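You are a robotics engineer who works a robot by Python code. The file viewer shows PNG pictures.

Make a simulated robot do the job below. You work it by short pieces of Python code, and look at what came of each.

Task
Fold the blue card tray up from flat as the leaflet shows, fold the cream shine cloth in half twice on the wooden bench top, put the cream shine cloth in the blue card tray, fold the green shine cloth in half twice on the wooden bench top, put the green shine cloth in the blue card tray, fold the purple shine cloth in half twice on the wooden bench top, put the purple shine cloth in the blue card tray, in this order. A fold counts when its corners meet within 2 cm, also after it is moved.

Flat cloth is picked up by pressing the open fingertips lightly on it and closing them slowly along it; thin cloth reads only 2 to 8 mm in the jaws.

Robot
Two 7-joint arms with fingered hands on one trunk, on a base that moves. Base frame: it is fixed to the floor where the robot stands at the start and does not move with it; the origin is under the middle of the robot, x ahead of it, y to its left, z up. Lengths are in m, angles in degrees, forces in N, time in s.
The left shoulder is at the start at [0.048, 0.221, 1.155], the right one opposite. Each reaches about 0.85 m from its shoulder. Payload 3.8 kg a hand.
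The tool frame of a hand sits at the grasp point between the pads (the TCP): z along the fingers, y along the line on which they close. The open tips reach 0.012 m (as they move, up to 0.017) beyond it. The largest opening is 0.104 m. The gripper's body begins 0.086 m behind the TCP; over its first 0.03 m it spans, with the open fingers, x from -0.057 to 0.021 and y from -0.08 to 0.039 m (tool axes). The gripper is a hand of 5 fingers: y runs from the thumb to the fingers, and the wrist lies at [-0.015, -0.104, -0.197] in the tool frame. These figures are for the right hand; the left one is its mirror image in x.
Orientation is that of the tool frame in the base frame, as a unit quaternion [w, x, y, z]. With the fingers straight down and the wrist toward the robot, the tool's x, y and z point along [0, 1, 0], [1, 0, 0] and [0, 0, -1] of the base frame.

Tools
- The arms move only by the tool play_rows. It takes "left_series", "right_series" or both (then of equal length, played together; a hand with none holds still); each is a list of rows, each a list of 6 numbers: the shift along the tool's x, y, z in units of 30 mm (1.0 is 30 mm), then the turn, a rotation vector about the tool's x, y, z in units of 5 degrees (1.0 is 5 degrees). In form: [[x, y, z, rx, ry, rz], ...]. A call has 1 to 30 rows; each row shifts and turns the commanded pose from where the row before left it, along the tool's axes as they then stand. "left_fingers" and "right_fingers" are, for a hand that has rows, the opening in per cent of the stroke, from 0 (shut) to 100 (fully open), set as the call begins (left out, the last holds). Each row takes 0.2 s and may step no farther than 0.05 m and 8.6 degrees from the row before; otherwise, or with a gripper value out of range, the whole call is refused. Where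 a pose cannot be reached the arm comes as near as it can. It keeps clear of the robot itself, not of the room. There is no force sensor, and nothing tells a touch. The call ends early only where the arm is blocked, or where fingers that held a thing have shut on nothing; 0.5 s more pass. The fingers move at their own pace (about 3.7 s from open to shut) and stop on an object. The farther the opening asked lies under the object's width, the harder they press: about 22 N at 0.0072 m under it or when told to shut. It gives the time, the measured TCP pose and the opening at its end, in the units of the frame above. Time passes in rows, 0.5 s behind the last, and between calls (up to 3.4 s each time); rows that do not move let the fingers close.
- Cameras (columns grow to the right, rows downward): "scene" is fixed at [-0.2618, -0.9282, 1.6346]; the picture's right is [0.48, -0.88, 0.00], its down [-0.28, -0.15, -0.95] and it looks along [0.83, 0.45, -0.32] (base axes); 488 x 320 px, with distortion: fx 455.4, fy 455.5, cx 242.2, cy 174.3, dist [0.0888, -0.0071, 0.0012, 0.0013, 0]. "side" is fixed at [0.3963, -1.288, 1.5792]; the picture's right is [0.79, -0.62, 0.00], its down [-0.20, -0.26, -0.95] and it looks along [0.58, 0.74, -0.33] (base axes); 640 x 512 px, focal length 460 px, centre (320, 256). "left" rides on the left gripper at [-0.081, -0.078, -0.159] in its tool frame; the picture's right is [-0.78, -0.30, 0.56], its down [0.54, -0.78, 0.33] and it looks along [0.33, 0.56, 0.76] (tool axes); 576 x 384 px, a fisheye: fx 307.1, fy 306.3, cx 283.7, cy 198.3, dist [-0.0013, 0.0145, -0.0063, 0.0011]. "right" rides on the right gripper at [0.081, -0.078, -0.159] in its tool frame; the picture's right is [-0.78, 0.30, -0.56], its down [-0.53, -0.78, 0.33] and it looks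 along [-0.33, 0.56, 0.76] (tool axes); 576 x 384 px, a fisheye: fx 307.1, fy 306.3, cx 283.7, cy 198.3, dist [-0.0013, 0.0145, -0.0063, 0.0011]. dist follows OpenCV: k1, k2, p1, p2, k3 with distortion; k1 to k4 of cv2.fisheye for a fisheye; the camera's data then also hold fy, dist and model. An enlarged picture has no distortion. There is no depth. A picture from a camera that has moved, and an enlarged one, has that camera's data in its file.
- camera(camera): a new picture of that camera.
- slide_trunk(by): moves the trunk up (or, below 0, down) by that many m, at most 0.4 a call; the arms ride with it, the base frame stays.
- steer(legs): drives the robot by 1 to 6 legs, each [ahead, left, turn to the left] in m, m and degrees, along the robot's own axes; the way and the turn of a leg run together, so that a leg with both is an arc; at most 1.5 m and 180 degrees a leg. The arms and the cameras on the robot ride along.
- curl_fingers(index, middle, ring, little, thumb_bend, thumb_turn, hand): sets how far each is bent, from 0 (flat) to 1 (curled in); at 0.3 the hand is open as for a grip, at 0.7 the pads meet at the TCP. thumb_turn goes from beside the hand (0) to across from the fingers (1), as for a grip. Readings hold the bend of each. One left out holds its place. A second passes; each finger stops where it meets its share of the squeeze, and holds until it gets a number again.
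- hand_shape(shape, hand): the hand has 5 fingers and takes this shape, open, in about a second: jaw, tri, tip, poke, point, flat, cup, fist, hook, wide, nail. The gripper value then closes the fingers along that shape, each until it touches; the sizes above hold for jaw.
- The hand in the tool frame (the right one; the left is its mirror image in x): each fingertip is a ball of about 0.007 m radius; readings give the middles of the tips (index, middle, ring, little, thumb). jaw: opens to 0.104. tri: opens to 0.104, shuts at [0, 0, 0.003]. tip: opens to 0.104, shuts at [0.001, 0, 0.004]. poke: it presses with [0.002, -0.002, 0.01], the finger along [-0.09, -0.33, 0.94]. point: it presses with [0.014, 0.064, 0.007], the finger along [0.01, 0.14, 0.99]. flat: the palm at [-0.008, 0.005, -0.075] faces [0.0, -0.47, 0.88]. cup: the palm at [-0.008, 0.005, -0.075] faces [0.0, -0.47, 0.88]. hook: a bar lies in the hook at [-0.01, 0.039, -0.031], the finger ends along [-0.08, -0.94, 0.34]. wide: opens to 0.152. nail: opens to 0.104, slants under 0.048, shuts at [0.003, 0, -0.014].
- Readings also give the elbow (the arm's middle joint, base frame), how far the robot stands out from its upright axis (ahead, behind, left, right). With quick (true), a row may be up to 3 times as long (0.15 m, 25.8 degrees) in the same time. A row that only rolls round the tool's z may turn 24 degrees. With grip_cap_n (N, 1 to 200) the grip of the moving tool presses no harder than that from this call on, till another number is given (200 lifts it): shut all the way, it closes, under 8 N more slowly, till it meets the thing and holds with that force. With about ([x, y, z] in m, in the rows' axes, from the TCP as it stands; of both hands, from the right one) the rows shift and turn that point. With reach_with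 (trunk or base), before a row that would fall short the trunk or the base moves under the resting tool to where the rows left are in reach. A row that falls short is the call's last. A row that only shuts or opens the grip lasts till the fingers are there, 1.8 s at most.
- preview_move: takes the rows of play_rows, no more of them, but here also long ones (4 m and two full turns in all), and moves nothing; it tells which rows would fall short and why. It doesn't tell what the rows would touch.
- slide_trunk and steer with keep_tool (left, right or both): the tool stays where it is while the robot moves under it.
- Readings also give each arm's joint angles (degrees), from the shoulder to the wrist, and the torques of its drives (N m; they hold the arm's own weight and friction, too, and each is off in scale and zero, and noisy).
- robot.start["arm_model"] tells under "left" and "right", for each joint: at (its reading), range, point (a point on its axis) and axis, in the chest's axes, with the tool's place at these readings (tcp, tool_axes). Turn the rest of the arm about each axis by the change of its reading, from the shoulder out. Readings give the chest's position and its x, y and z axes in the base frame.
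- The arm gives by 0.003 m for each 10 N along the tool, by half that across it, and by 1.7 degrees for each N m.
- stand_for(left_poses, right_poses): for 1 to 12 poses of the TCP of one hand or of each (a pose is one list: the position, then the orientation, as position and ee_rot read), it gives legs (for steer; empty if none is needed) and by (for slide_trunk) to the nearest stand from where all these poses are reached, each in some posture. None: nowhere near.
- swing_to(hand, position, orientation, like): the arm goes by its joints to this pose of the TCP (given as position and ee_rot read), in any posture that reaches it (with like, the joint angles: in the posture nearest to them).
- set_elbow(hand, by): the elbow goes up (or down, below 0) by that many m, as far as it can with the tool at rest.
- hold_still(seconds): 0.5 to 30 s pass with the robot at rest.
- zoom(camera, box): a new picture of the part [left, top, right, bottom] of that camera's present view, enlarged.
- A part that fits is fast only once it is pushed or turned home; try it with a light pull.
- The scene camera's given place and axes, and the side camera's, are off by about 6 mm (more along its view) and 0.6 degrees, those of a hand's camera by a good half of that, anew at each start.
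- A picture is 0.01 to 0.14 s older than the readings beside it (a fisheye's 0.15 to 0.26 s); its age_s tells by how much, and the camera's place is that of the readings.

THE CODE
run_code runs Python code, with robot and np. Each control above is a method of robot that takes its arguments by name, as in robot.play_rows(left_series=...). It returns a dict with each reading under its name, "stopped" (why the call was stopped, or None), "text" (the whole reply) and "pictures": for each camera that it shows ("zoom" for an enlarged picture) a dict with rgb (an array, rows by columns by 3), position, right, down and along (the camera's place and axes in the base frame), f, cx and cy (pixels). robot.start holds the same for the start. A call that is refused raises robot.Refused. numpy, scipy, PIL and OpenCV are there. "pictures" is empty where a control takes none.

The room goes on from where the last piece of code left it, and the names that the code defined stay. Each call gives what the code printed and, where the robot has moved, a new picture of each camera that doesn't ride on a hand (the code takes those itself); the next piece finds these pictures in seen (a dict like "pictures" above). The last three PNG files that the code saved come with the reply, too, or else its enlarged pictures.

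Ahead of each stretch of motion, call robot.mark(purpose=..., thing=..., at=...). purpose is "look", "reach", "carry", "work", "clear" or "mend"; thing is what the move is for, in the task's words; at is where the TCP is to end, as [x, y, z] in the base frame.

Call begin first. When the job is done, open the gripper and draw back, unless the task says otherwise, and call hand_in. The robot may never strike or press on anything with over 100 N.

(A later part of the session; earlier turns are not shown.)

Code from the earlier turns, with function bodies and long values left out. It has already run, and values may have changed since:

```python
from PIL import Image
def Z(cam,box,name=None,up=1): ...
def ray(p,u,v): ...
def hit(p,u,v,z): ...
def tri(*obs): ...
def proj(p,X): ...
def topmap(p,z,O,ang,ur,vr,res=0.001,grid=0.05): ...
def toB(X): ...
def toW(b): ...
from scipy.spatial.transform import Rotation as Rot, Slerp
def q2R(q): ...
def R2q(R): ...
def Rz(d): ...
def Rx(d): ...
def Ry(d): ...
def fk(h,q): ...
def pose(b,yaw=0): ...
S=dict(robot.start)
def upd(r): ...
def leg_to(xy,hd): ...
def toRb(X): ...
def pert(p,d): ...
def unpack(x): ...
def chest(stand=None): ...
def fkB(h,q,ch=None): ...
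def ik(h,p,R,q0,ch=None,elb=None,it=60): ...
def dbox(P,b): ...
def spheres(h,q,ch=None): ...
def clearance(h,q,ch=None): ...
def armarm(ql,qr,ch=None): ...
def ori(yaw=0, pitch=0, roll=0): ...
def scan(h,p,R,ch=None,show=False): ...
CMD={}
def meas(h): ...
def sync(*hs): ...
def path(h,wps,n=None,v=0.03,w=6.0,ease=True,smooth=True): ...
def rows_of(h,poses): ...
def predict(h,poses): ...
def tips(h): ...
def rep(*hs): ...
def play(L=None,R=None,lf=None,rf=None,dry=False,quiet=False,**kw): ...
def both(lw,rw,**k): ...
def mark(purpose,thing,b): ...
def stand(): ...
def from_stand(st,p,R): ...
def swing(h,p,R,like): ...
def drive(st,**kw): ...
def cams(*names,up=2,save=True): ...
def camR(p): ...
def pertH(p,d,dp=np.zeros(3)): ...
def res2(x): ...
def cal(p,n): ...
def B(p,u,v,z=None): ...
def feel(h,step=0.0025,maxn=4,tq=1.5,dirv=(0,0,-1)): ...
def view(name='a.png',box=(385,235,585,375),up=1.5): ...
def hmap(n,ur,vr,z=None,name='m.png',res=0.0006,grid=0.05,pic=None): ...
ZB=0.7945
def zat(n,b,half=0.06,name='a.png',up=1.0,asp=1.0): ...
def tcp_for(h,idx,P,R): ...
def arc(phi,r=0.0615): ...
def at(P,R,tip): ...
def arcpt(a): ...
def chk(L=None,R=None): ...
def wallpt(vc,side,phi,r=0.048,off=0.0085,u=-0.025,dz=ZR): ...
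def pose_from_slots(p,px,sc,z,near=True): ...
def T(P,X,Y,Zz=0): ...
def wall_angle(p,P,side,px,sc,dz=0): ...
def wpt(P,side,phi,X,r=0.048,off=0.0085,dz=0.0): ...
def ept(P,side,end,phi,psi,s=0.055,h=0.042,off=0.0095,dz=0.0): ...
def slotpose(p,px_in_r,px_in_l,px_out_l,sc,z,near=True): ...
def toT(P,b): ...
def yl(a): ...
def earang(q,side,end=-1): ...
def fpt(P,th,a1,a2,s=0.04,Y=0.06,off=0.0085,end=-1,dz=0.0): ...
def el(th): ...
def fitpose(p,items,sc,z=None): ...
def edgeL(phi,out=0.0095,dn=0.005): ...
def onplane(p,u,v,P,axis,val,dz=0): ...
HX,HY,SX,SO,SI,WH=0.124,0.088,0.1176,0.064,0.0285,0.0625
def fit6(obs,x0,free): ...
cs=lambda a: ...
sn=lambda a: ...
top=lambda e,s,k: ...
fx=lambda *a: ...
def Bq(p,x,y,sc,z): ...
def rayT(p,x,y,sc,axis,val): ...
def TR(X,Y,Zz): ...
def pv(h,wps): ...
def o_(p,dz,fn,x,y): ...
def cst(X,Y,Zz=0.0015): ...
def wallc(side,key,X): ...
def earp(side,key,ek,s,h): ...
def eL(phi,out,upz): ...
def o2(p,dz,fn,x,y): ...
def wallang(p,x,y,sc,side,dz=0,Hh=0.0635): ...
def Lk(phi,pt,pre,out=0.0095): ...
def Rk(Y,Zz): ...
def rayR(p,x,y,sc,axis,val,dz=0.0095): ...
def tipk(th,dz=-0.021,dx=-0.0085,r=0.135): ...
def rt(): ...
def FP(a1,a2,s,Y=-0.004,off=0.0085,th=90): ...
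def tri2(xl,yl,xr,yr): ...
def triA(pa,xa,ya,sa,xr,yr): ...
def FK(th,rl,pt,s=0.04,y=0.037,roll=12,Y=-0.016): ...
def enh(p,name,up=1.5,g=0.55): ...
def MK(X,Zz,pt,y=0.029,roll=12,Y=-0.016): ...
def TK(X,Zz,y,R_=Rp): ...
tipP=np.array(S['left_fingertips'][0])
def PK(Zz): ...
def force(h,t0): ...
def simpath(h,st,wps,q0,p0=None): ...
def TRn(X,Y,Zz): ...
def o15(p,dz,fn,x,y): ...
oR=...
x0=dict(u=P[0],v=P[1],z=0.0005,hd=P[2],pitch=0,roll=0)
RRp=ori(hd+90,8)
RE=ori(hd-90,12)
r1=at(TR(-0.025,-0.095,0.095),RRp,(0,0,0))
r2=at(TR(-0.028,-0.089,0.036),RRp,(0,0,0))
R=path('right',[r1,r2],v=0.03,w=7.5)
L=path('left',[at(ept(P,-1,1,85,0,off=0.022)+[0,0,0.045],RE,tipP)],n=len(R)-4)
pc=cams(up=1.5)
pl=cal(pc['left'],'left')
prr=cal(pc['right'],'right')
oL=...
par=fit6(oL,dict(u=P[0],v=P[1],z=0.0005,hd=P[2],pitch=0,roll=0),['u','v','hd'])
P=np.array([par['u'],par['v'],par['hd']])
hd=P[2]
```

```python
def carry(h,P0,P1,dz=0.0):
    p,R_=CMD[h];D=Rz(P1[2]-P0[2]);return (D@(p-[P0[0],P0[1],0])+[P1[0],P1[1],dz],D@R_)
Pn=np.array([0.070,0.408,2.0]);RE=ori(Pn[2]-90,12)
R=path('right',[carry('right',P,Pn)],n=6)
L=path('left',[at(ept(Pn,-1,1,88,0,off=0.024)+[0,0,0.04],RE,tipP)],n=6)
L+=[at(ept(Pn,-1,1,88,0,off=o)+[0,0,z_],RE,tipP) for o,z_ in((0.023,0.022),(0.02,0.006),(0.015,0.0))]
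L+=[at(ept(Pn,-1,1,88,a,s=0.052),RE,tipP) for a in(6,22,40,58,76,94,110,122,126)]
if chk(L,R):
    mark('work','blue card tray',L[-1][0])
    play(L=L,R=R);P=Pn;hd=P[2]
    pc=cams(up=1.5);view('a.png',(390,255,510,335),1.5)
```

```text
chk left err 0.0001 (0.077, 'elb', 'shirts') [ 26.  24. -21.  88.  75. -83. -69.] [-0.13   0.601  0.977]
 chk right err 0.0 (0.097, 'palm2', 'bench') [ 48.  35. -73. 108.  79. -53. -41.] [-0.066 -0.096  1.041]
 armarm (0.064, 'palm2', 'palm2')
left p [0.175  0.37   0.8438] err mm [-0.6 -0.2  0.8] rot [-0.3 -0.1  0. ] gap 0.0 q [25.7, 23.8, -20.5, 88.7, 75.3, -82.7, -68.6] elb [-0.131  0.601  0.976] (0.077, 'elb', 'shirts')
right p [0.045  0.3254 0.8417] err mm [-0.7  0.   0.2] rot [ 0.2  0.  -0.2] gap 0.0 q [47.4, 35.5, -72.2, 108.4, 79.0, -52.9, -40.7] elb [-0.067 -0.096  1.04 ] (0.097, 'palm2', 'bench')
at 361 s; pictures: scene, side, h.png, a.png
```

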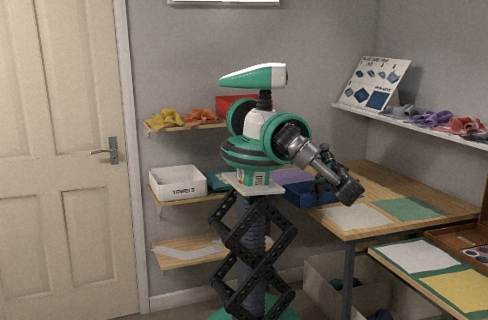

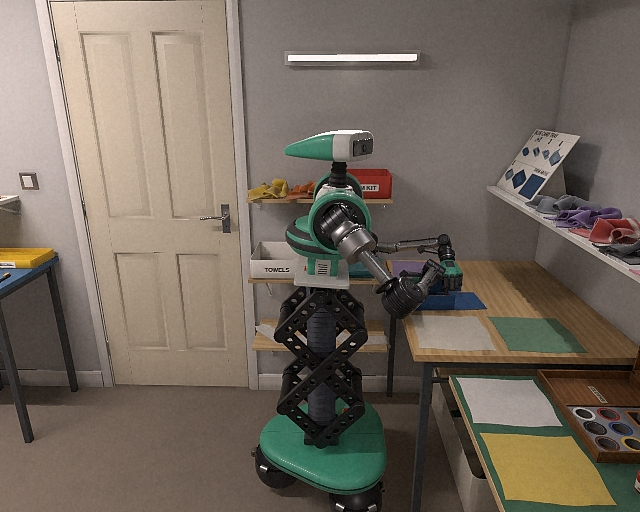

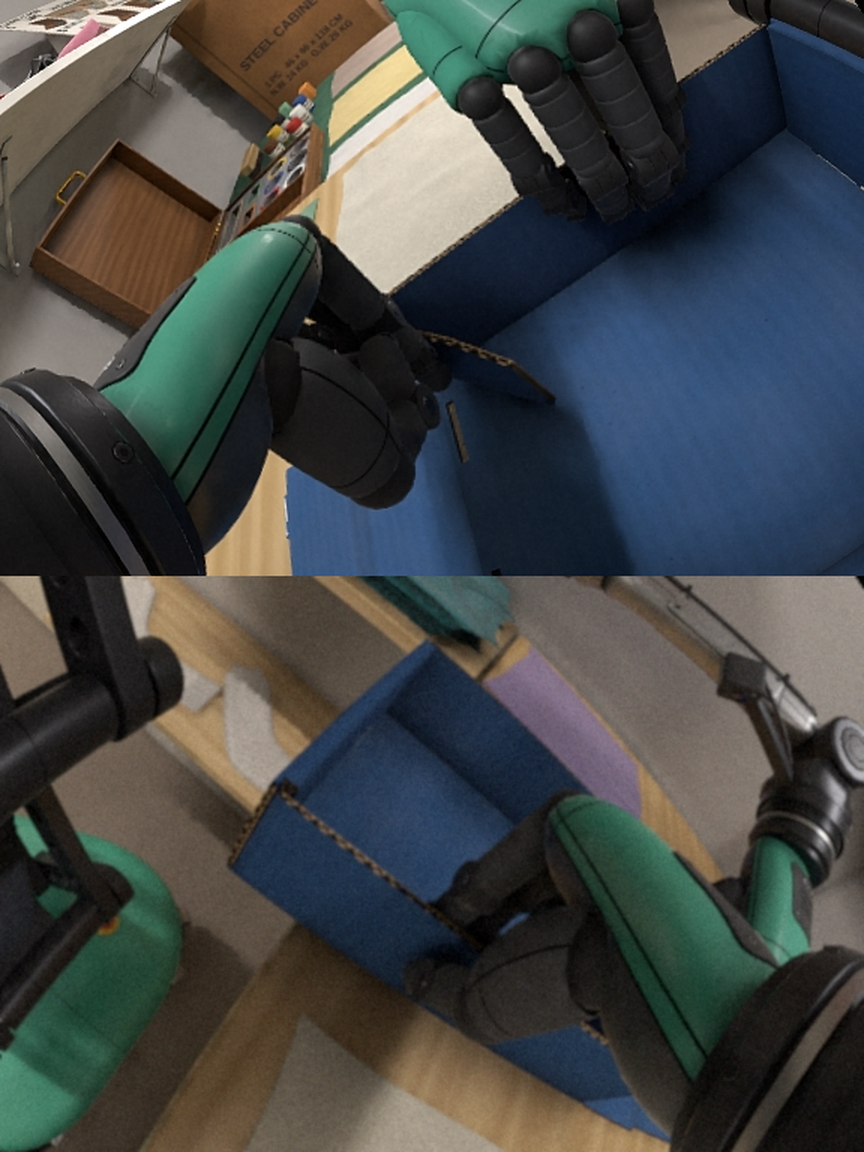

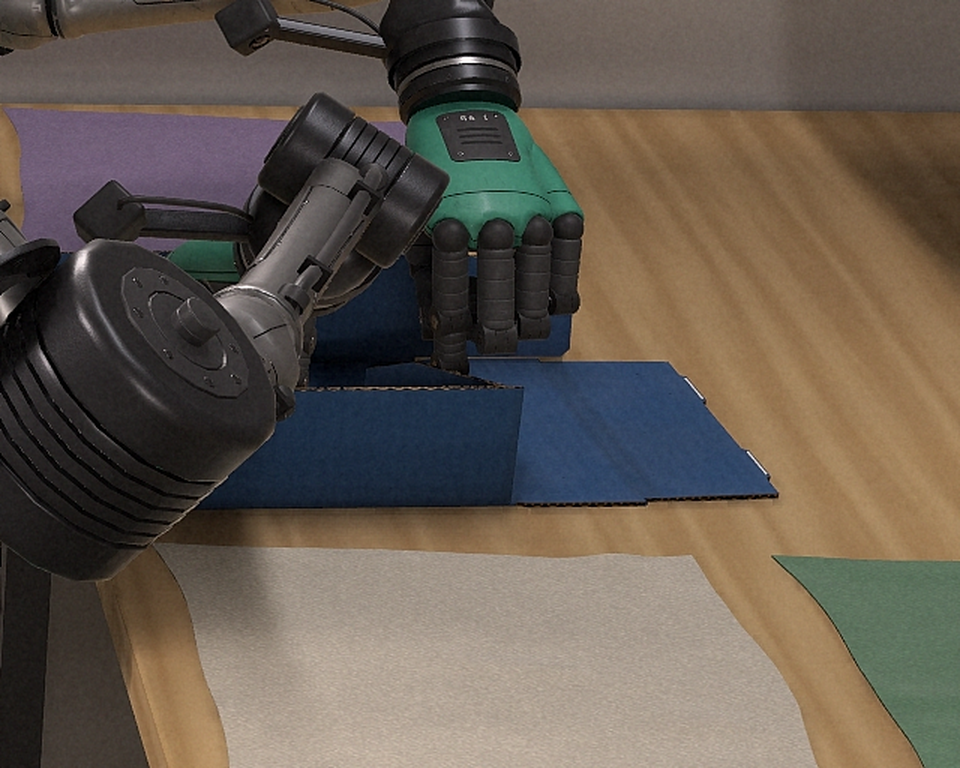

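```python
EK=lambda sd,a,off=0.0095,dz=0,s=0.052: at(ept(P,sd,1,88,a,s=s,off=off)+[0,0,dz],RE,tipP)
L=[EK(-1,116),EK(-1,100),EK(-1,84),EK(-1,70,dz=0.006),EK(-1,62,dz=0.028)]
keep=CMD['left'];CMD['left']=L[-1]
L+=path('left',[at(T(P,0.178,0.0,0.09),RE,tipP),EK(1,0,0.005,0.048),EK(1,0,0.024,0.036)],v=0.04,ease=False);CMD['left']=keep
L+=[EK(1,0,0.024,0.018),EK(1,0,0.021,0.004),EK(1,0,0.015)]+[EK(1,a) for a in(6,22,40,58,76,94,110,122,126)]
if chk(L,None):
    mark('work','blue card tray',L[-1][0])
    play(L=L);rep('right')
    pc=cams('left',up=1.5);view('a.png',(390,255,510,335),1.5)
```

```text
chk left err 0.0 (0.025, 'elb', 'upper') [ 24.  31. -14.  86.  81. -87. -76.] [-0.144  0.634  0.988]
 armarm (0.074, 'palm2', 'palm2')
left p [0.1725 0.4533 0.8438] err mm [-0.2 -0.6  0.8] rot [-0.  -0.1  0. ] gap 0.0 q [23.9, 31.0, -14.3, 86.2, 81.8, -87.0, -75.8] elb [-0.144  0.636  0.989] (0.072, 'elb', 'upper')
right p [0.0449 0.3256 0.8418] err mm [-0.8  0.2  0.3] rot [0.2 0.1 0.1] gap 0.0 q [47.5, 35.4, -72.2, 108.3, 79.1, -53.0, -40.9] elb [-0.067 -0.096  1.04 ] (0.098, 'palm2', 'bench')
at 365 s; pictures: scene, side, h.png, a.png
```

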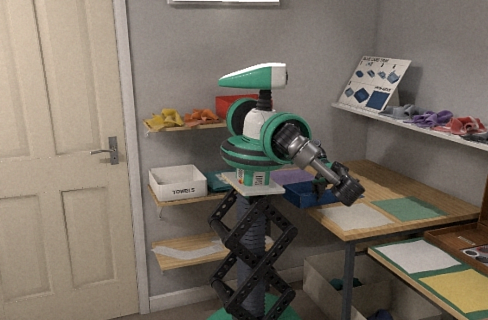

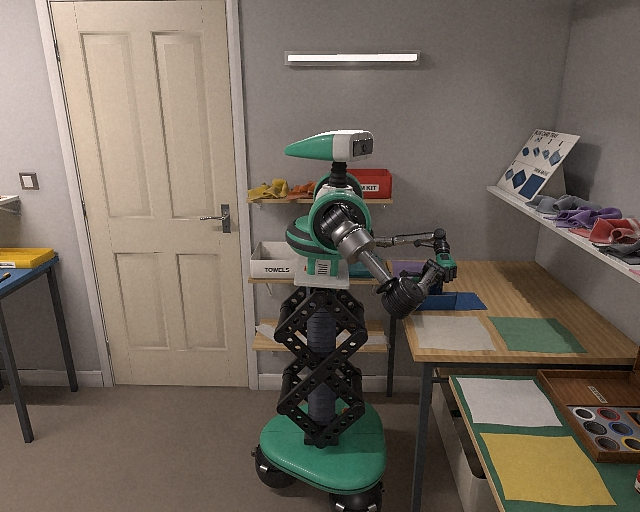

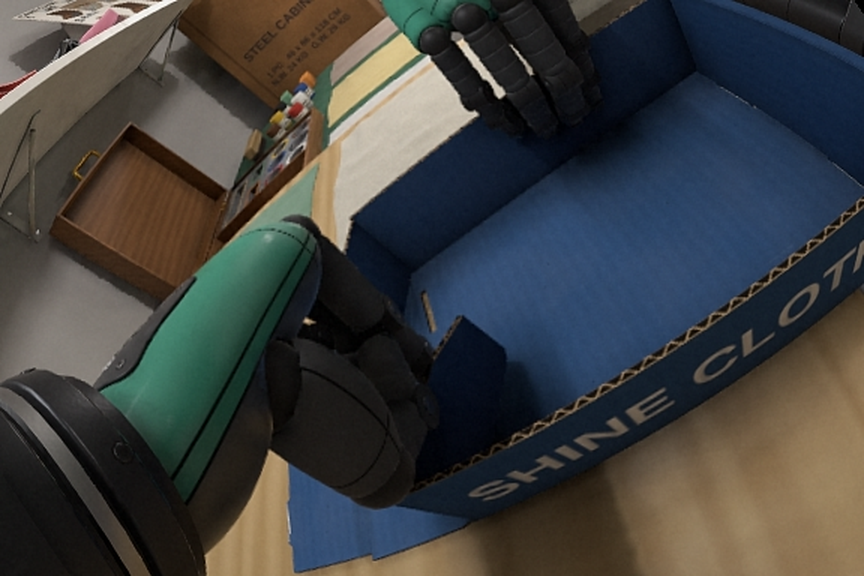

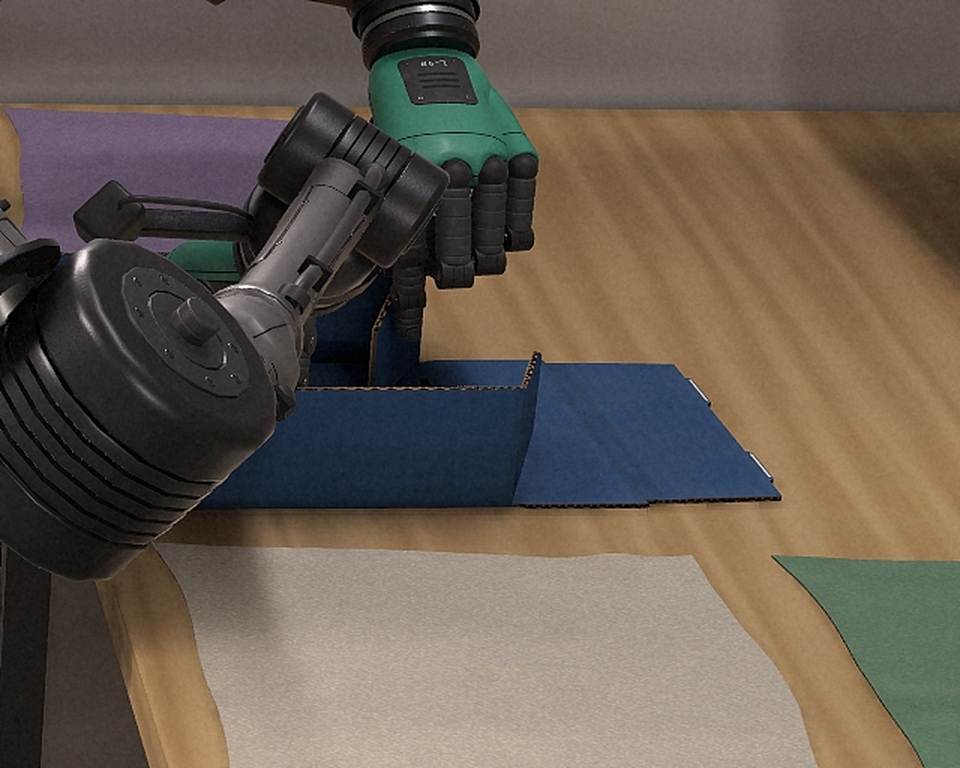

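```python
pl=cal(pc['left'],'left');ps=cal(Z('side',[430,275,480,315],'a.png',1.5),'side')
oL=[o15(pl,0,cst(SX,-SO),424,292),o15(pl,0,cst(SX,-SI),434,331),o15(pl,0,cst(0.259,0.0835),294,571),o15(pl,0,cst(0.188,0.0895),374,559),o15(pl,0,cst(-SX+.002,-SO),721,87)]
par=fit6(oL,dict(u=P[0],v=P[1],z=0.0005,hd=P[2],pitch=0,roll=0),['u','v','hd']);P=np.array([par['u'],par['v'],par['hd']]);hd=P[2]
pS=view(None,(390,255,510,335))
for nm,a,b in(('R',rayR(pS,523,388,1.5,2,0.0625,0),rayR(pS,537,352,1.5,2,0.05,0)),('R2',rayR(pS,514,505,1.5,2,0.0,0),rayR(pS,533,432,1.5,2,0.004,0))): print(nm,a,b,np.degrees(np.arctan2(abs(b[1]-a[1]),b[0]-a[0])))
a=rayR(pl,352,218,1.5,2,0.0625,0);b=rayR(pl,344,255,1.5,2,0.06,0);print(a,b,np.degrees(np.arctan2(abs(b[1]-a[1]),b[0]-a[0])))
b=rayR(pl,461,316,1.5,2,0.05,0);print('left ear tip',b,np.degrees(np.arctan2(0.089-b[1],b[0]-0.122)))
```

```text
{'u': 0.07, 'v': 0.4094, 'z': 0.0005, 'hd': 2.335, 'pitch': 0.0, 'roll': 0.0} res mm [ 1.  -1.6  1.2 -0.9 -2.8  2.  -0.7  0.  -0.6 -0.1]
R [ 0.128  -0.0785  0.0625] [ 0.1563 -0.0061  0.05  ] 68.65026790404187
R2 [ 0.1295 -0.0778  0.    ] [ 0.1598 -0.0016  0.004 ] 68.31536164174253
[ 0.1239 -0.0906  0.0625] [ 0.1347 -0.0651  0.06  ] 67.04591346237153
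left ear tip [0.0797 0.0194 0.05  ] 121.2895028742489
at 365 s; pictures: a.png
```

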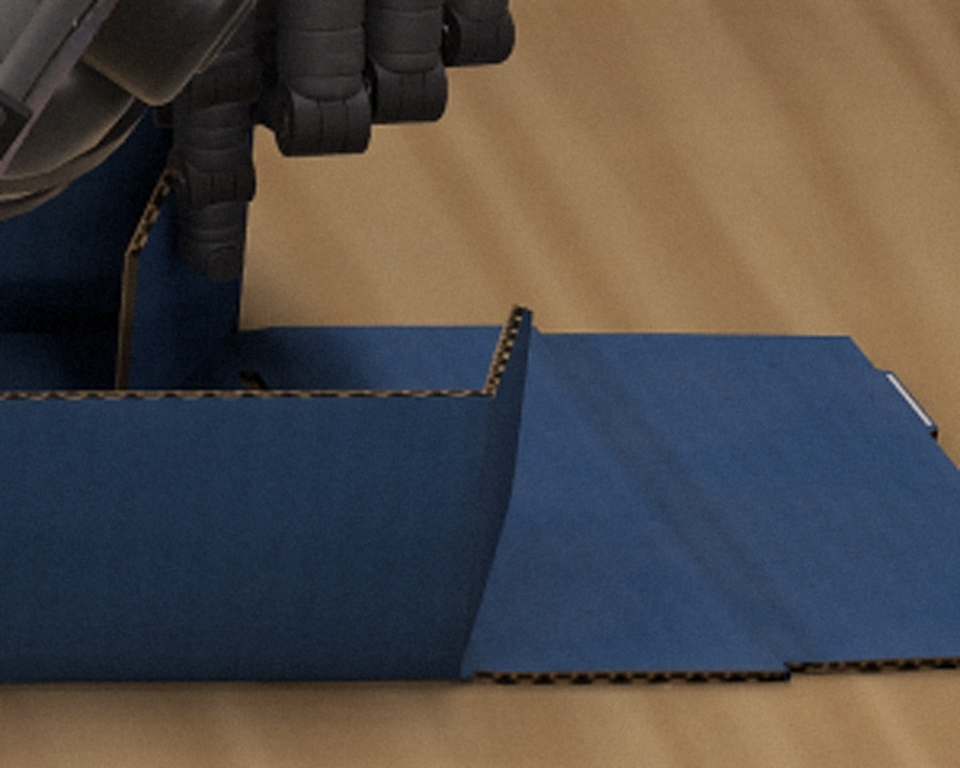

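```python
mark('work','blue card tray',EK(1,158)[0])
for a in(138,149,158):
    play(L=[EK(1,a)],quiet=True);e=(meas('left')[0]-CMD['left'][0])*1000;er=(meas('right')[0]-CMD['right'][0])*1000;print(a,e.round(1),er.round(1))
    if np.linalg.norm(e)>3: break
pc=cams('left',up=1.5);Image.open('h.png').save('h1.png')
L=[EK(1,b) for b in np.arange(a-10,75,-14)]+[EK(1,68,dz=0.004),EK(1,62,dz=0.025),EK(1,58,dz=0.045)]
play(L=L)
pc=cams('left',up=1.5);pS=view('a.png',(390,255,510,335))
```

```text
138 [-0.1 -0.   0.5] [-1.   0.3  0.4]
149 [-0.4 -0.3  0.5] [-1.   0.3  0.3]
158 [-0.1 -0.8  0.9] [-1.1  0.5  0.5]
left p [0.2303 0.4666 0.8885] err mm [-0.2 -0.2  0.8] rot [-0.  -0.1 -0.1] gap 0.0 q [38.4, 28.4, -16.5, 73.1, 81.7, -92.2, -76.8] elb [-0.086  0.624  1.019] (0.047, 'elb', 'upper')
at 370 s; pictures: scene, side, h1.png, h.png, a.png
```

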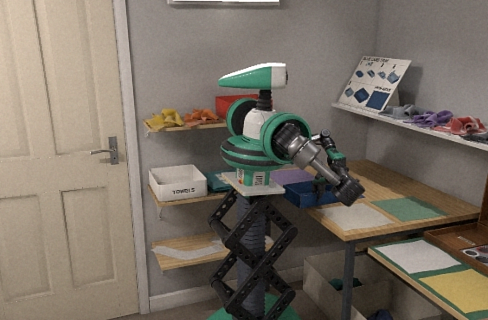

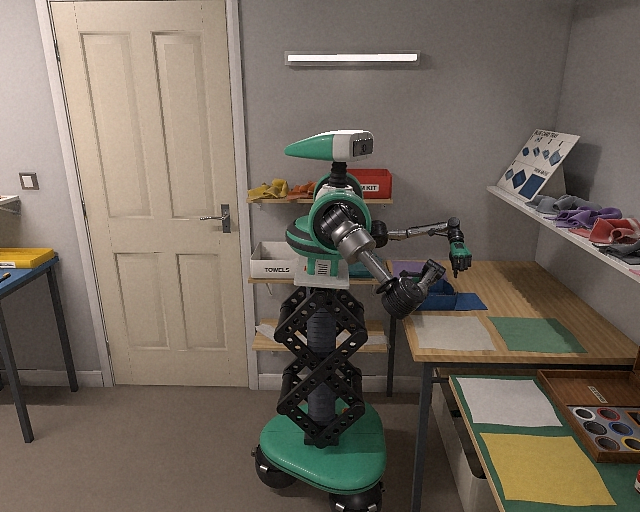

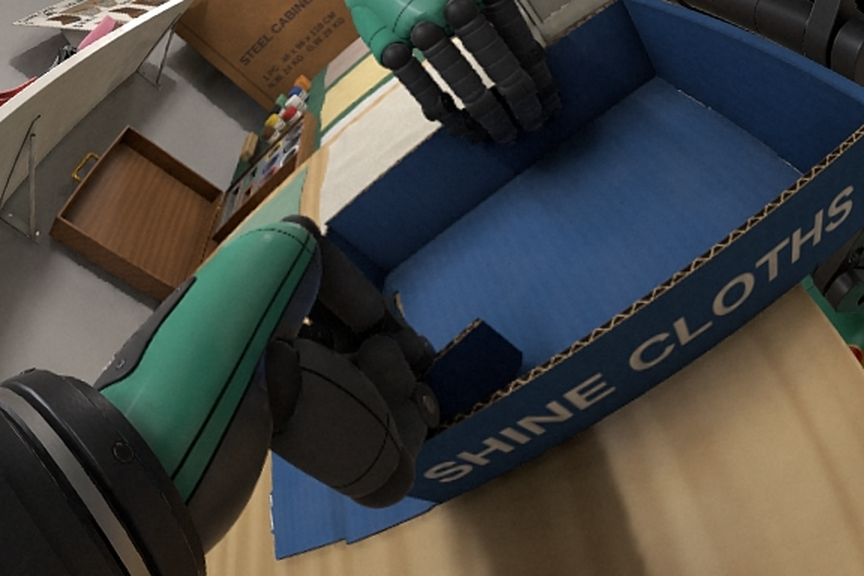

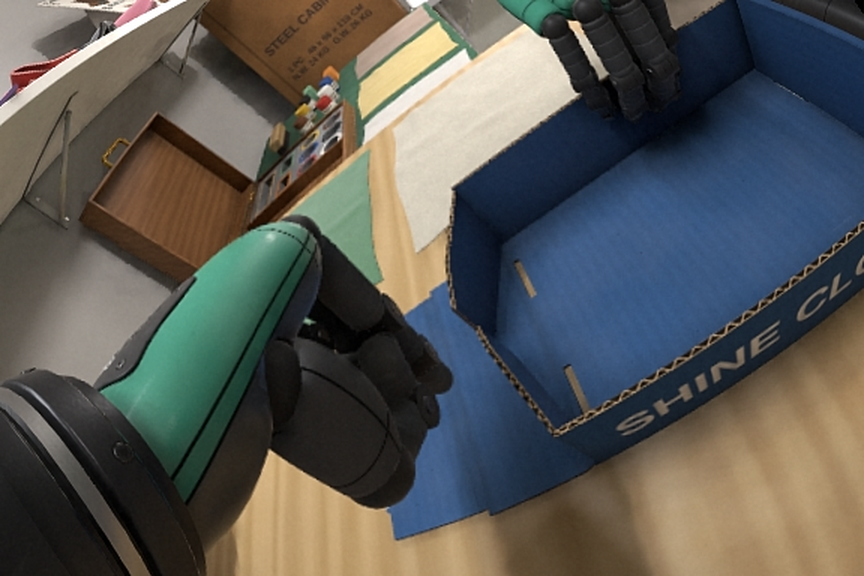

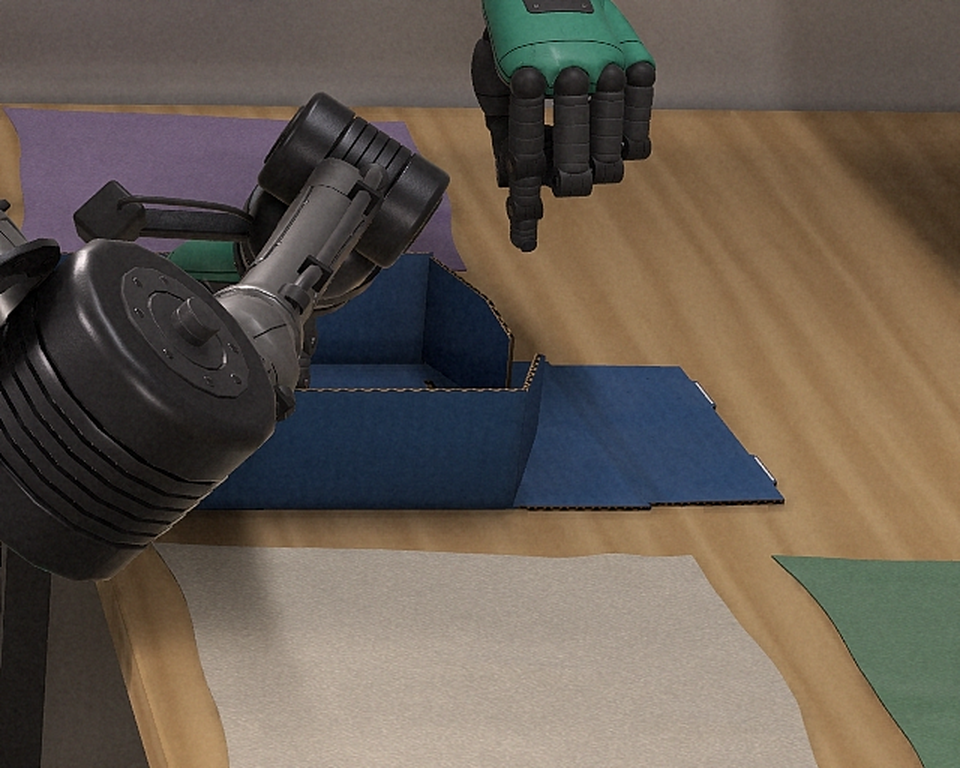

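```python
pA=cal(Z('left',[275,110,405,320],None),'left');enh(pA,'a.png',1.8,0.5)
pS=cal(Z('side',[440,283,470,313],None),'side');enh(pS,'b.png',1.5,0.5)
```

```text
at 370 s; pictures: a.png, b.png
```

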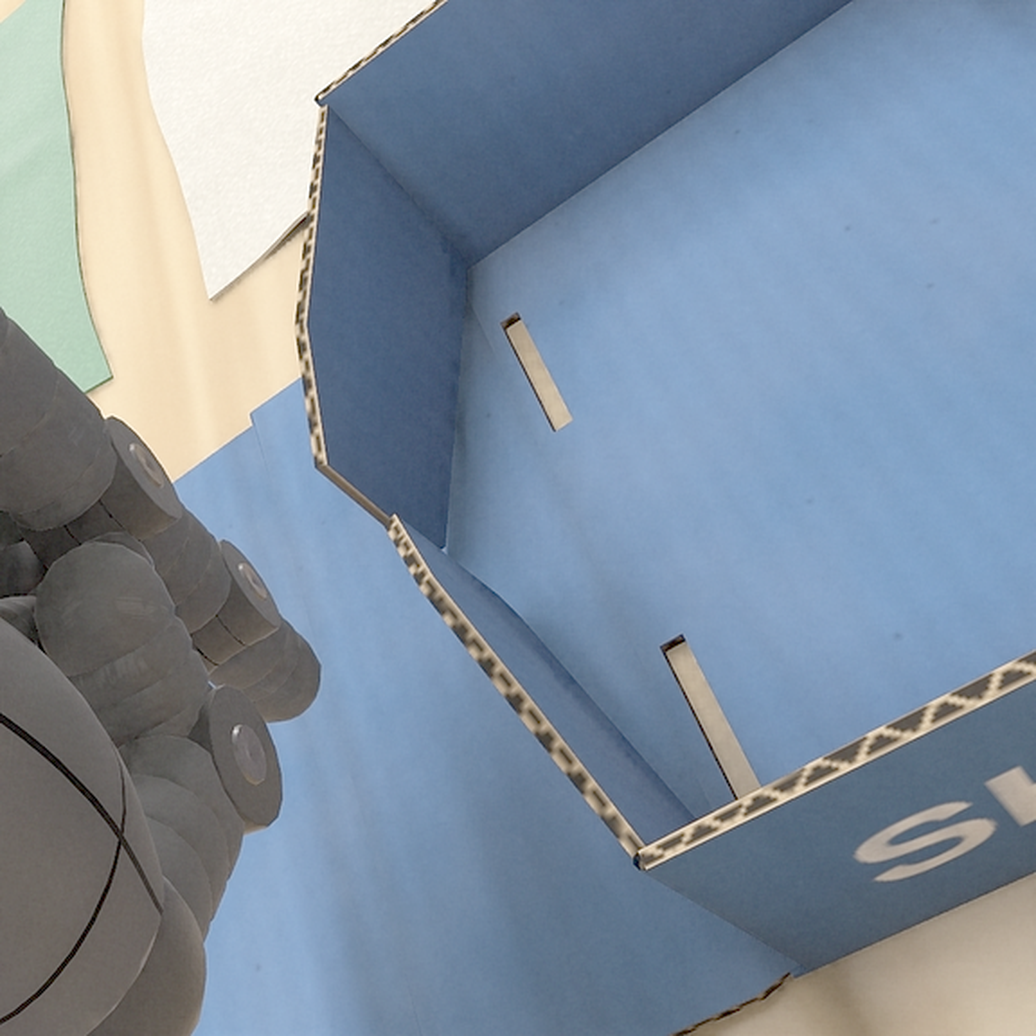

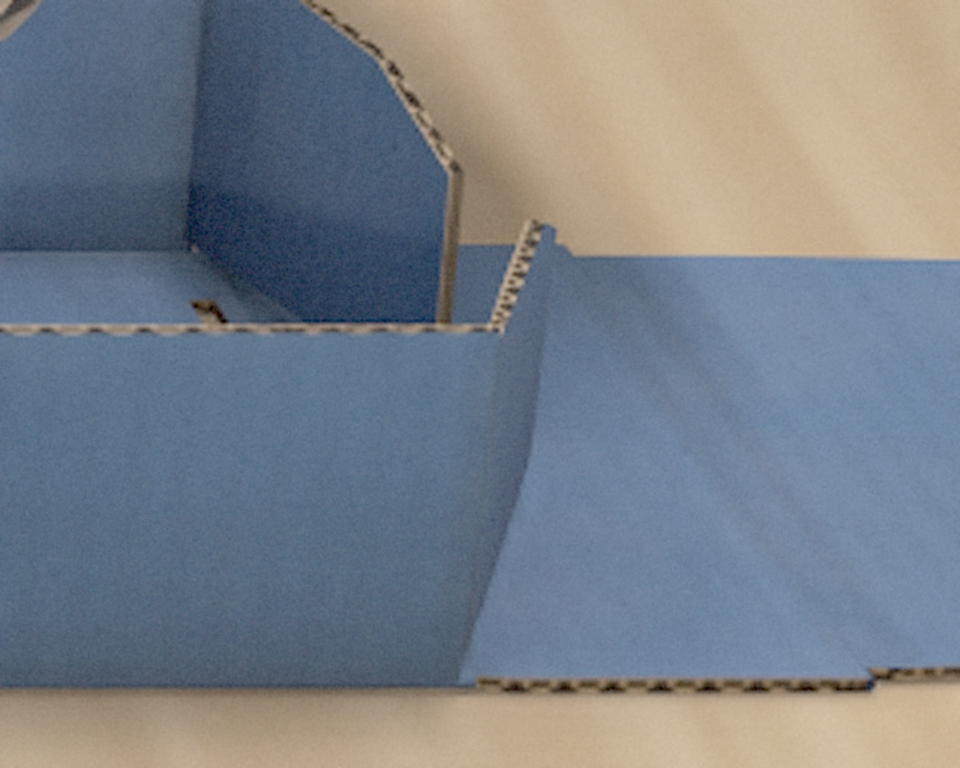

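```python
def o18(fn,x,y): return (pA,0,fn,np.array([x,y])/1.8)
oL=[o18(cst(SX,-SO),509,318),o18(cst(SX,-SI),564,427),o18(cst(SX,SI),671,640),o18(cst(0.188,-0.0895),252,412),o18(cst(HX,0.0895,0),790,978)]
par=fit6(oL,dict(u=P[0],v=P[1],z=0.0005,hd=P[2],pitch=0,roll=0),['u','v','hd']);P=np.array([par['u'],par['v'],par['hd']]);hd=P[2]
r_=lambda x,y,ax,v: rayR(pA,x,y,1.8,ax,v,0)
a=r_(322,104,2,0.0615);b=r_(301,325,2,0.0615);c=r_(320,463,2,0.052);print('R root',a,b,c,np.degrees(np.arctan2(b[1]-a[1],b[0]-a[0])))
print(' R bottom',[r_(446,545,2,z_) for z_ in(0.0015,0.005,0.01)],r_(470,268,2,0.0015))
a=r_(641,850,2,0.0615);b=r_(443,612,2,0.0615);c=r_(393,519,2,0.052);print('L root',a,b,c,np.degrees(np.arctan2(a[1]-b[1],b[0]-a[0])))
print(' L bottom',[r_(500,597,2,z_) for z_ in(0.0015,0.005,0.01)],[r_(695,818,2,z_) for z_ in(0.0015,0.005)])
```

```text
{'u': 0.0752, 'v': 0.4033, 'z': 0.0005, 'hd': 1.9908, 'pitch': 0.0, 'roll': 0.0} res mm [ 0.9  2.3  0.   0.9 -0.7 -0.2  1.9  0.6 -0.5 -2.2]
R root [ 0.1228 -0.0983  0.0615] [ 0.1445 -0.038   0.0615] [ 0.1535 -0.0116  0.052 ] 70.20785324134656
 R bottom [array([ 0.1522, -0.0189,  0.0015]), array([ 0.151 , -0.0161,  0.005 ]), array([ 0.1493, -0.012 ,  0.01  ])] [ 0.1206 -0.0906  0.0015]
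L root [0.1219 0.0901 0.0615] [0.1366 0.0412 0.0615] [0.143  0.0107 0.052 ] 73.26851278712913
 L bottom [array([0.1451, 0.0005, 0.0015]), array([0.144 , 0.0031, 0.005 ]), array([0.1425, 0.0067, 0.01  ])] [array([0.1272, 0.0616, 0.0015]), array([0.1264, 0.0632, 0.005 ])]
at 370 s; pictures: none, as the robot has not moved
```

```python
mark('reach','blue card tray',T(P,0.36,-0.04,0.03))
upd(robot.hand_shape(shape='wide',hand='left'));print(np.array(S['left_fingertips']))
ex=Rz(hd)[:,0];ey=Rz(hd)[:,1]
Rflat=(CMD['right'][0]+0.012*ex,CMD['right'][1]);P=np.r_[T(P,0.012,0)[:2],P[2]]
def tilt(pose,deg,piv,dz=0):
    D=Rot.from_rotvec(-np.radians(deg)*ey).as_matrix();return (piv+D@(pose[0]-piv)+[0,0,dz],D@pose[1])
Rup=tilt(Rflat,6.5,TR(-0.09,0,0),0.002)
tipW=np.array([0.0006,-0.0834,-0.0157]);RW=ori(hd,3,-8)
l1=at(T(P,0.20,0.06,0.11),ori(hd-45,6,-4),tipW);l2=at(T(P,0.27,-0.03,0.075),RW,tipW);l3=at(T(P,0.282,-0.045,0.04),RW,tipW)
L=path('left',[l1,l2,l3],v=0.04,w=7.5);R=path('right',[Rflat,Rup],n=10)
print(chk(L+[at(T(P,0.282,-0.045,0.015),RW,tipW)],R),len(L))
```

```text
[[-0.0049  0.0799 -0.0114]
 [ 0.0107  0.0773 -0.01  ]
 [ 0.0275  0.0738 -0.0112]
 [ 0.0458  0.0712 -0.03  ]
 [ 0.0002 -0.0801 -0.0111]]
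 chk left err 0.0323 (0.048, 'elb', 'upper') [ 60.   4. -47.  32.  27. -39.  30.] [-0.002  0.49   1.071]
 chk right err 0.0001 (0.097, 'palm2', 'bench') [ 48.  37. -73. 112.  73. -51. -39.] [-0.068 -0.102  1.044]
 armarm (0.095, 'elb', 'palm2')
False 15
at 370 s; pictures: scene, side
```

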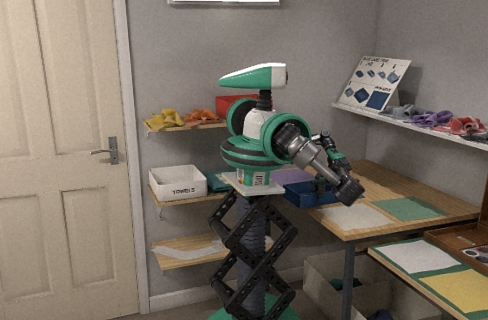

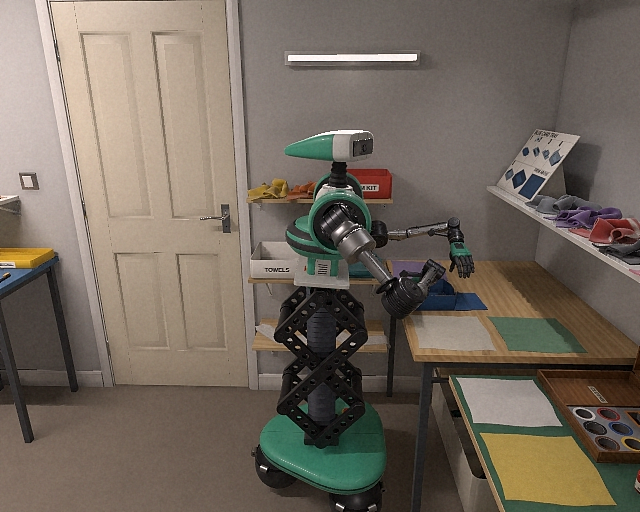

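```python
P=np.r_[T(P,-0.012,0)[:2],P[2]];Rflat=CMD['right'];Rup=tilt(Rflat,6.5,TR(-0.08,0,0),0.002)
for Y,pt,rl in((-0.04,3,-8),(-0.04,6,-15),(-0.03,8,-12),(-0.04,8,-20)):
    RW=ori(hd,pt,rl)
    l1=at(T(P,0.20,0.06,0.11),ori(hd-45,6,-4),tipW);l2=at(T(P,0.265,Y+0.01,0.075),RW,tipW);l3=at(T(P,0.280,Y,0.04),RW,tipW);l4=at(T(P,0.280,Y,0.014),RW,tipW)
    print(Y,pt,rl);chk(path('left',[l1,l2,l3,l4],v=0.02),None)
print(S['trunk travel left (down, up)'])
```

```text
-0.04 3 -8
 chk left err 0.0058 (0.048, 'elb', 'upper') [ 69.  -6. -24.   7.  18. -30.  15.] [0.018 0.45  1.118]
 armarm (0.095, 'elb', 'palm2')
-0.04 6 -15
 chk left err 0.0001 (0.048, 'elb', 'upper') [ 62.  -3. -20.  18.  25. -31.   9.] [0.007 0.47  1.089]
 armarm (0.094, 'elb', 'palm2')
-0.03 8 -12
 chk left err 0.0001 (0.048, 'elb', 'upper') [ 57.  -0. -22.  29.  19. -34.  15.] [-0.006  0.481  1.064]
 armarm (0.091, 'elb', 'palm2')
-0.04 8 -20
 chk left err 0.0001 (0.048, 'elb', 'upper') [ 58.  -1. -18.  25.  32. -31.   4.] [-0.003  0.481  1.069]
 armarm (0.093, 'elb', 'palm2')
[-0.293, 0.164]
at 370 s; pictures: none, as the robot has not moved
```

```python
YF=-0.035;RW=ori(hd,8,-12)
l1=at(T(P,0.20,0.06,0.11),ori(hd-45,7,-6),tipW);l2=at(T(P,0.265,YF+0.01,0.075),RW,tipW);l3=at(T(P,0.280,YF,0.032),RW,tipW)
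L=path('left',[l1,l2,l3],v=0.04,w=7.5);R=path('right',[Rup],n=8)
if chk(L,R):
    mark('reach','blue card tray',l3[0])
    play(L=L,R=R);print(np.array(S['left_fingertips']),toT(P,tips('left')[4]).round(4))
    pc=cams(up=1.5);pS=view('a.png',(420,255,520,335))
```

```text
chk left err 0.0 (0.049, 'elb', 'upper') [ 56.   0. -22.  35.  17. -38.  17.] [-0.01   0.485  1.058]
 chk right err 0.0 (0.097, 'palm2', 'bench') [ 47.  38. -73. 114.  71. -50. -37.] [-0.073 -0.106  1.042]
 armarm (0.082, 'elb', 'palm2')
left p [0.4409 0.3763 0.8249] err mm [-0.1 -0.8  0.4] rot [ 0.1  0.2 -0.1] gap 0.1515 q [56.8, 2.5, -29.8, 34.8, 22.0, -37.4, 20.4] elb [-0.007  0.491  1.062] (0.076, 'palm2', 'bench')
right p [0.0409 0.3254 0.8493] err mm [-0.5  0.2  0.6] rot [ 0.  -0.1 -0.1] gap 0.0 q [46.8, 37.6, -73.2, 114.3, 70.3, -50.5, -37.1] elb [-0.073 -0.105  1.043] (0.106, 'palm2', 'bench')
[[-0.0058  0.0821 -0.014 ]
 [ 0.0112  0.0827 -0.0124]
 [ 0.028   0.084  -0.0167]
 [ 0.0462  0.0782 -0.0371]
 [-0.0003 -0.084  -0.0154]] [ 0.2793 -0.0366  0.0324]
at 374 s; pictures: scene, side, h.png, a.png
```

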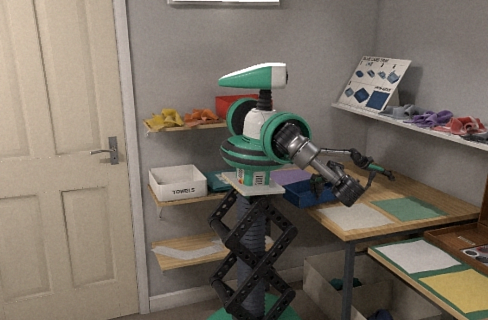

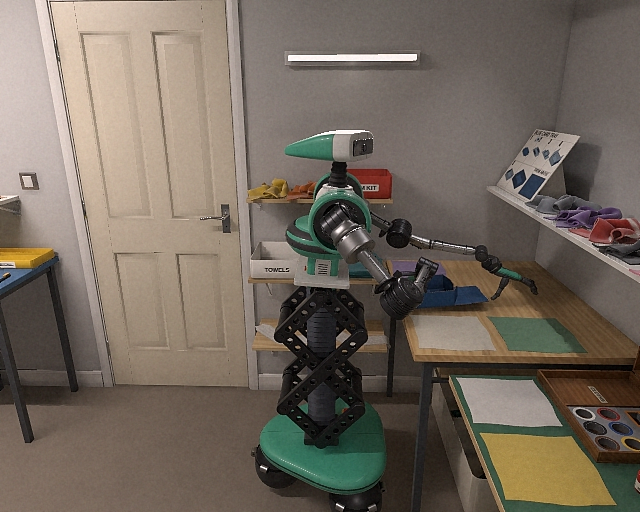

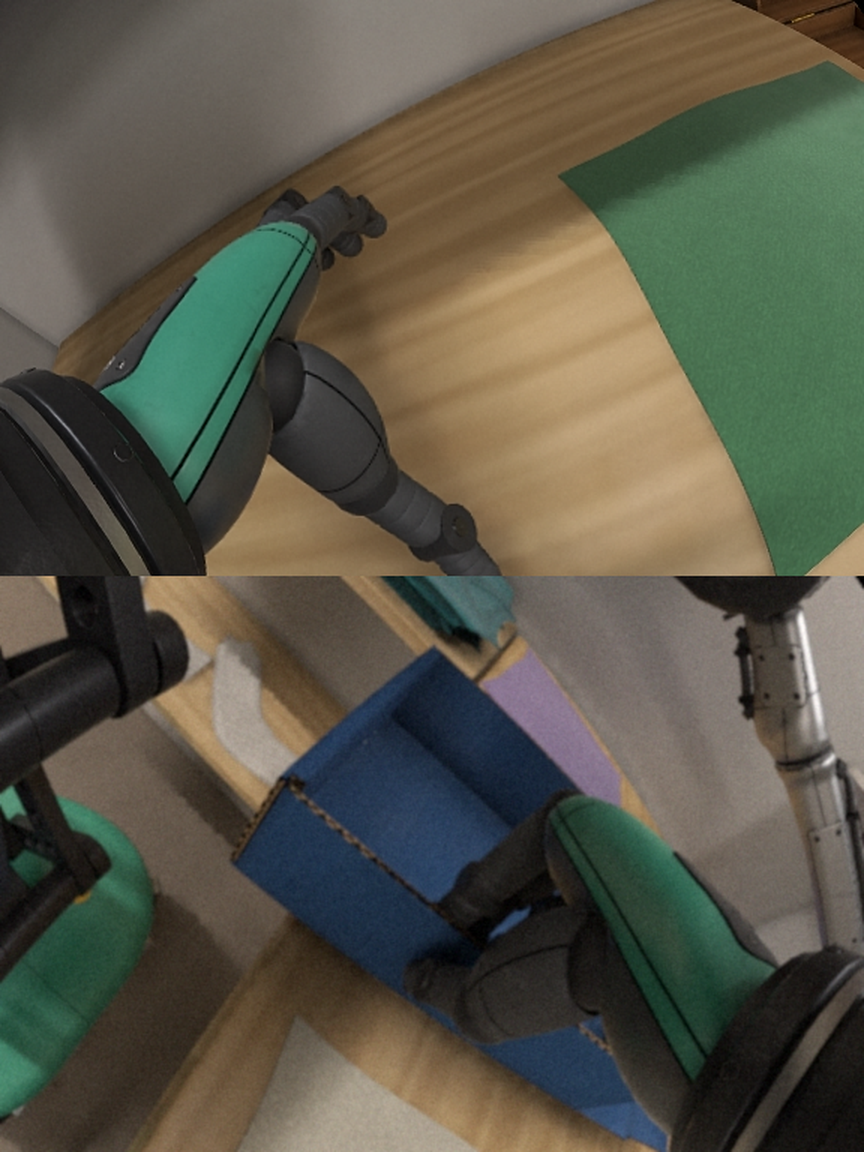

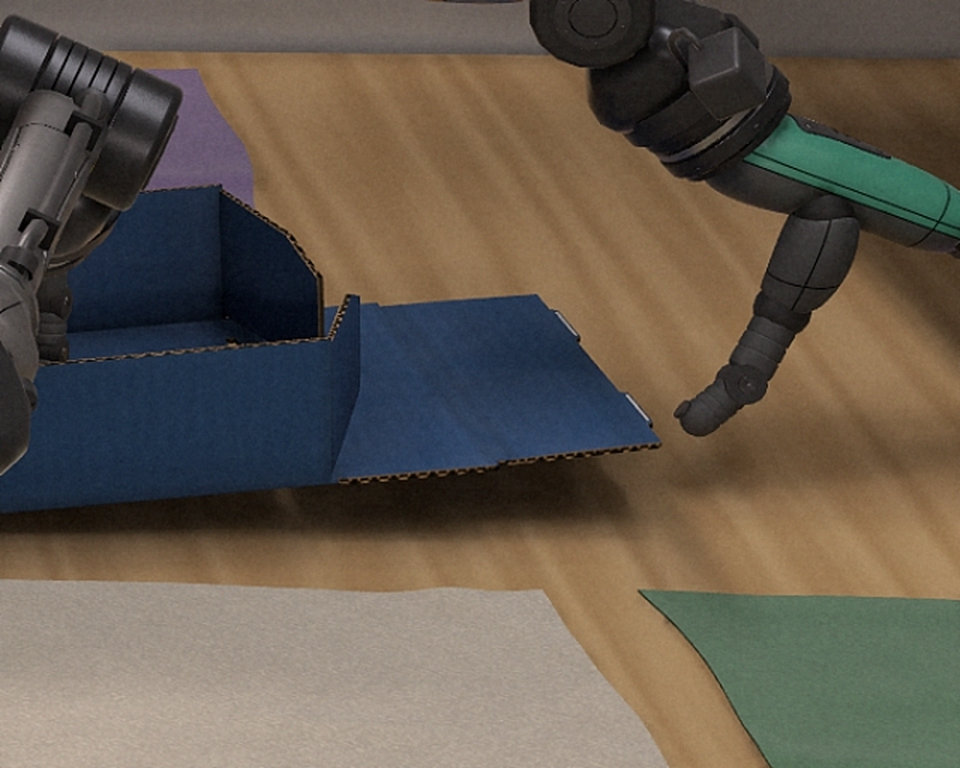

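```python
print(rayR(pS,660,445,1.5,1,-0.0835+.011,0),rayR(pS,698,422,1.5,1,-0.0366+.011,0))
tipW=np.array(S['left_fingertips'][4])
def TH(X,Zz,R_=RW,Y=YF,tp=None): return at(T(P,X,Y,Zz),R_,tipW if tp is None else tp)
def thk(th,r=0.120):
    a=np.radians(th);off=0.0095+0.015*np.tan(np.radians(max(0,34-th)));return (HX+r*np.cos(a)+off*np.sin(a),r*np.sin(a)-off*np.cos(a))
L=path('left',[TH(0.274,0.015),TH(0.247,0.0135)],n=5)
mark('work','blue card tray',TH(*thk(20))[0])
play(L=L,quiet=True);view('b.png',(430,265,510,325))
Rdown=(Rflat[0]+[0,0,-0.004],Rflat[1])
play(L=path('left',[TH(*thk(19))],n=5),R=path('right',[Rdown],n=5));print(toT(P,tips('left')[4]).round(4),thk(19))
pS=view('a.png',(420,260,510,330))
```

```text
[ 0.2543 -0.0725  0.038 ] [ 0.2872 -0.0256  0.0269]
left p [0.4028 0.3764 0.8192] err mm [-0.7 -0.3  0.2] rot [ 0.1 -0.1  0.1] gap 0.1515 q [45.3, 7.9, -29.6, 55.5, 17.0, -44.4, 26.8] elb [-0.044  0.519  1.017] (0.07, 'palm2', 'bench')
right p [0.0454 0.3257 0.8416] err mm [-0.3  0.3  4.1] rot [ 0.1 -0.3  0. ] gap 0.0 q [47.2, 35.4, -72.2, 108.3, 78.7, -52.8, -41.0] elb [-0.068 -0.096  1.04 ] (0.097, 'palm2', 'bench')
[ 0.2418 -0.0348  0.0251] (np.float64(0.2418636624002823), np.float64(0.026285487985258357))
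at 377 s; pictures: scene, side, b.png, a.png
```

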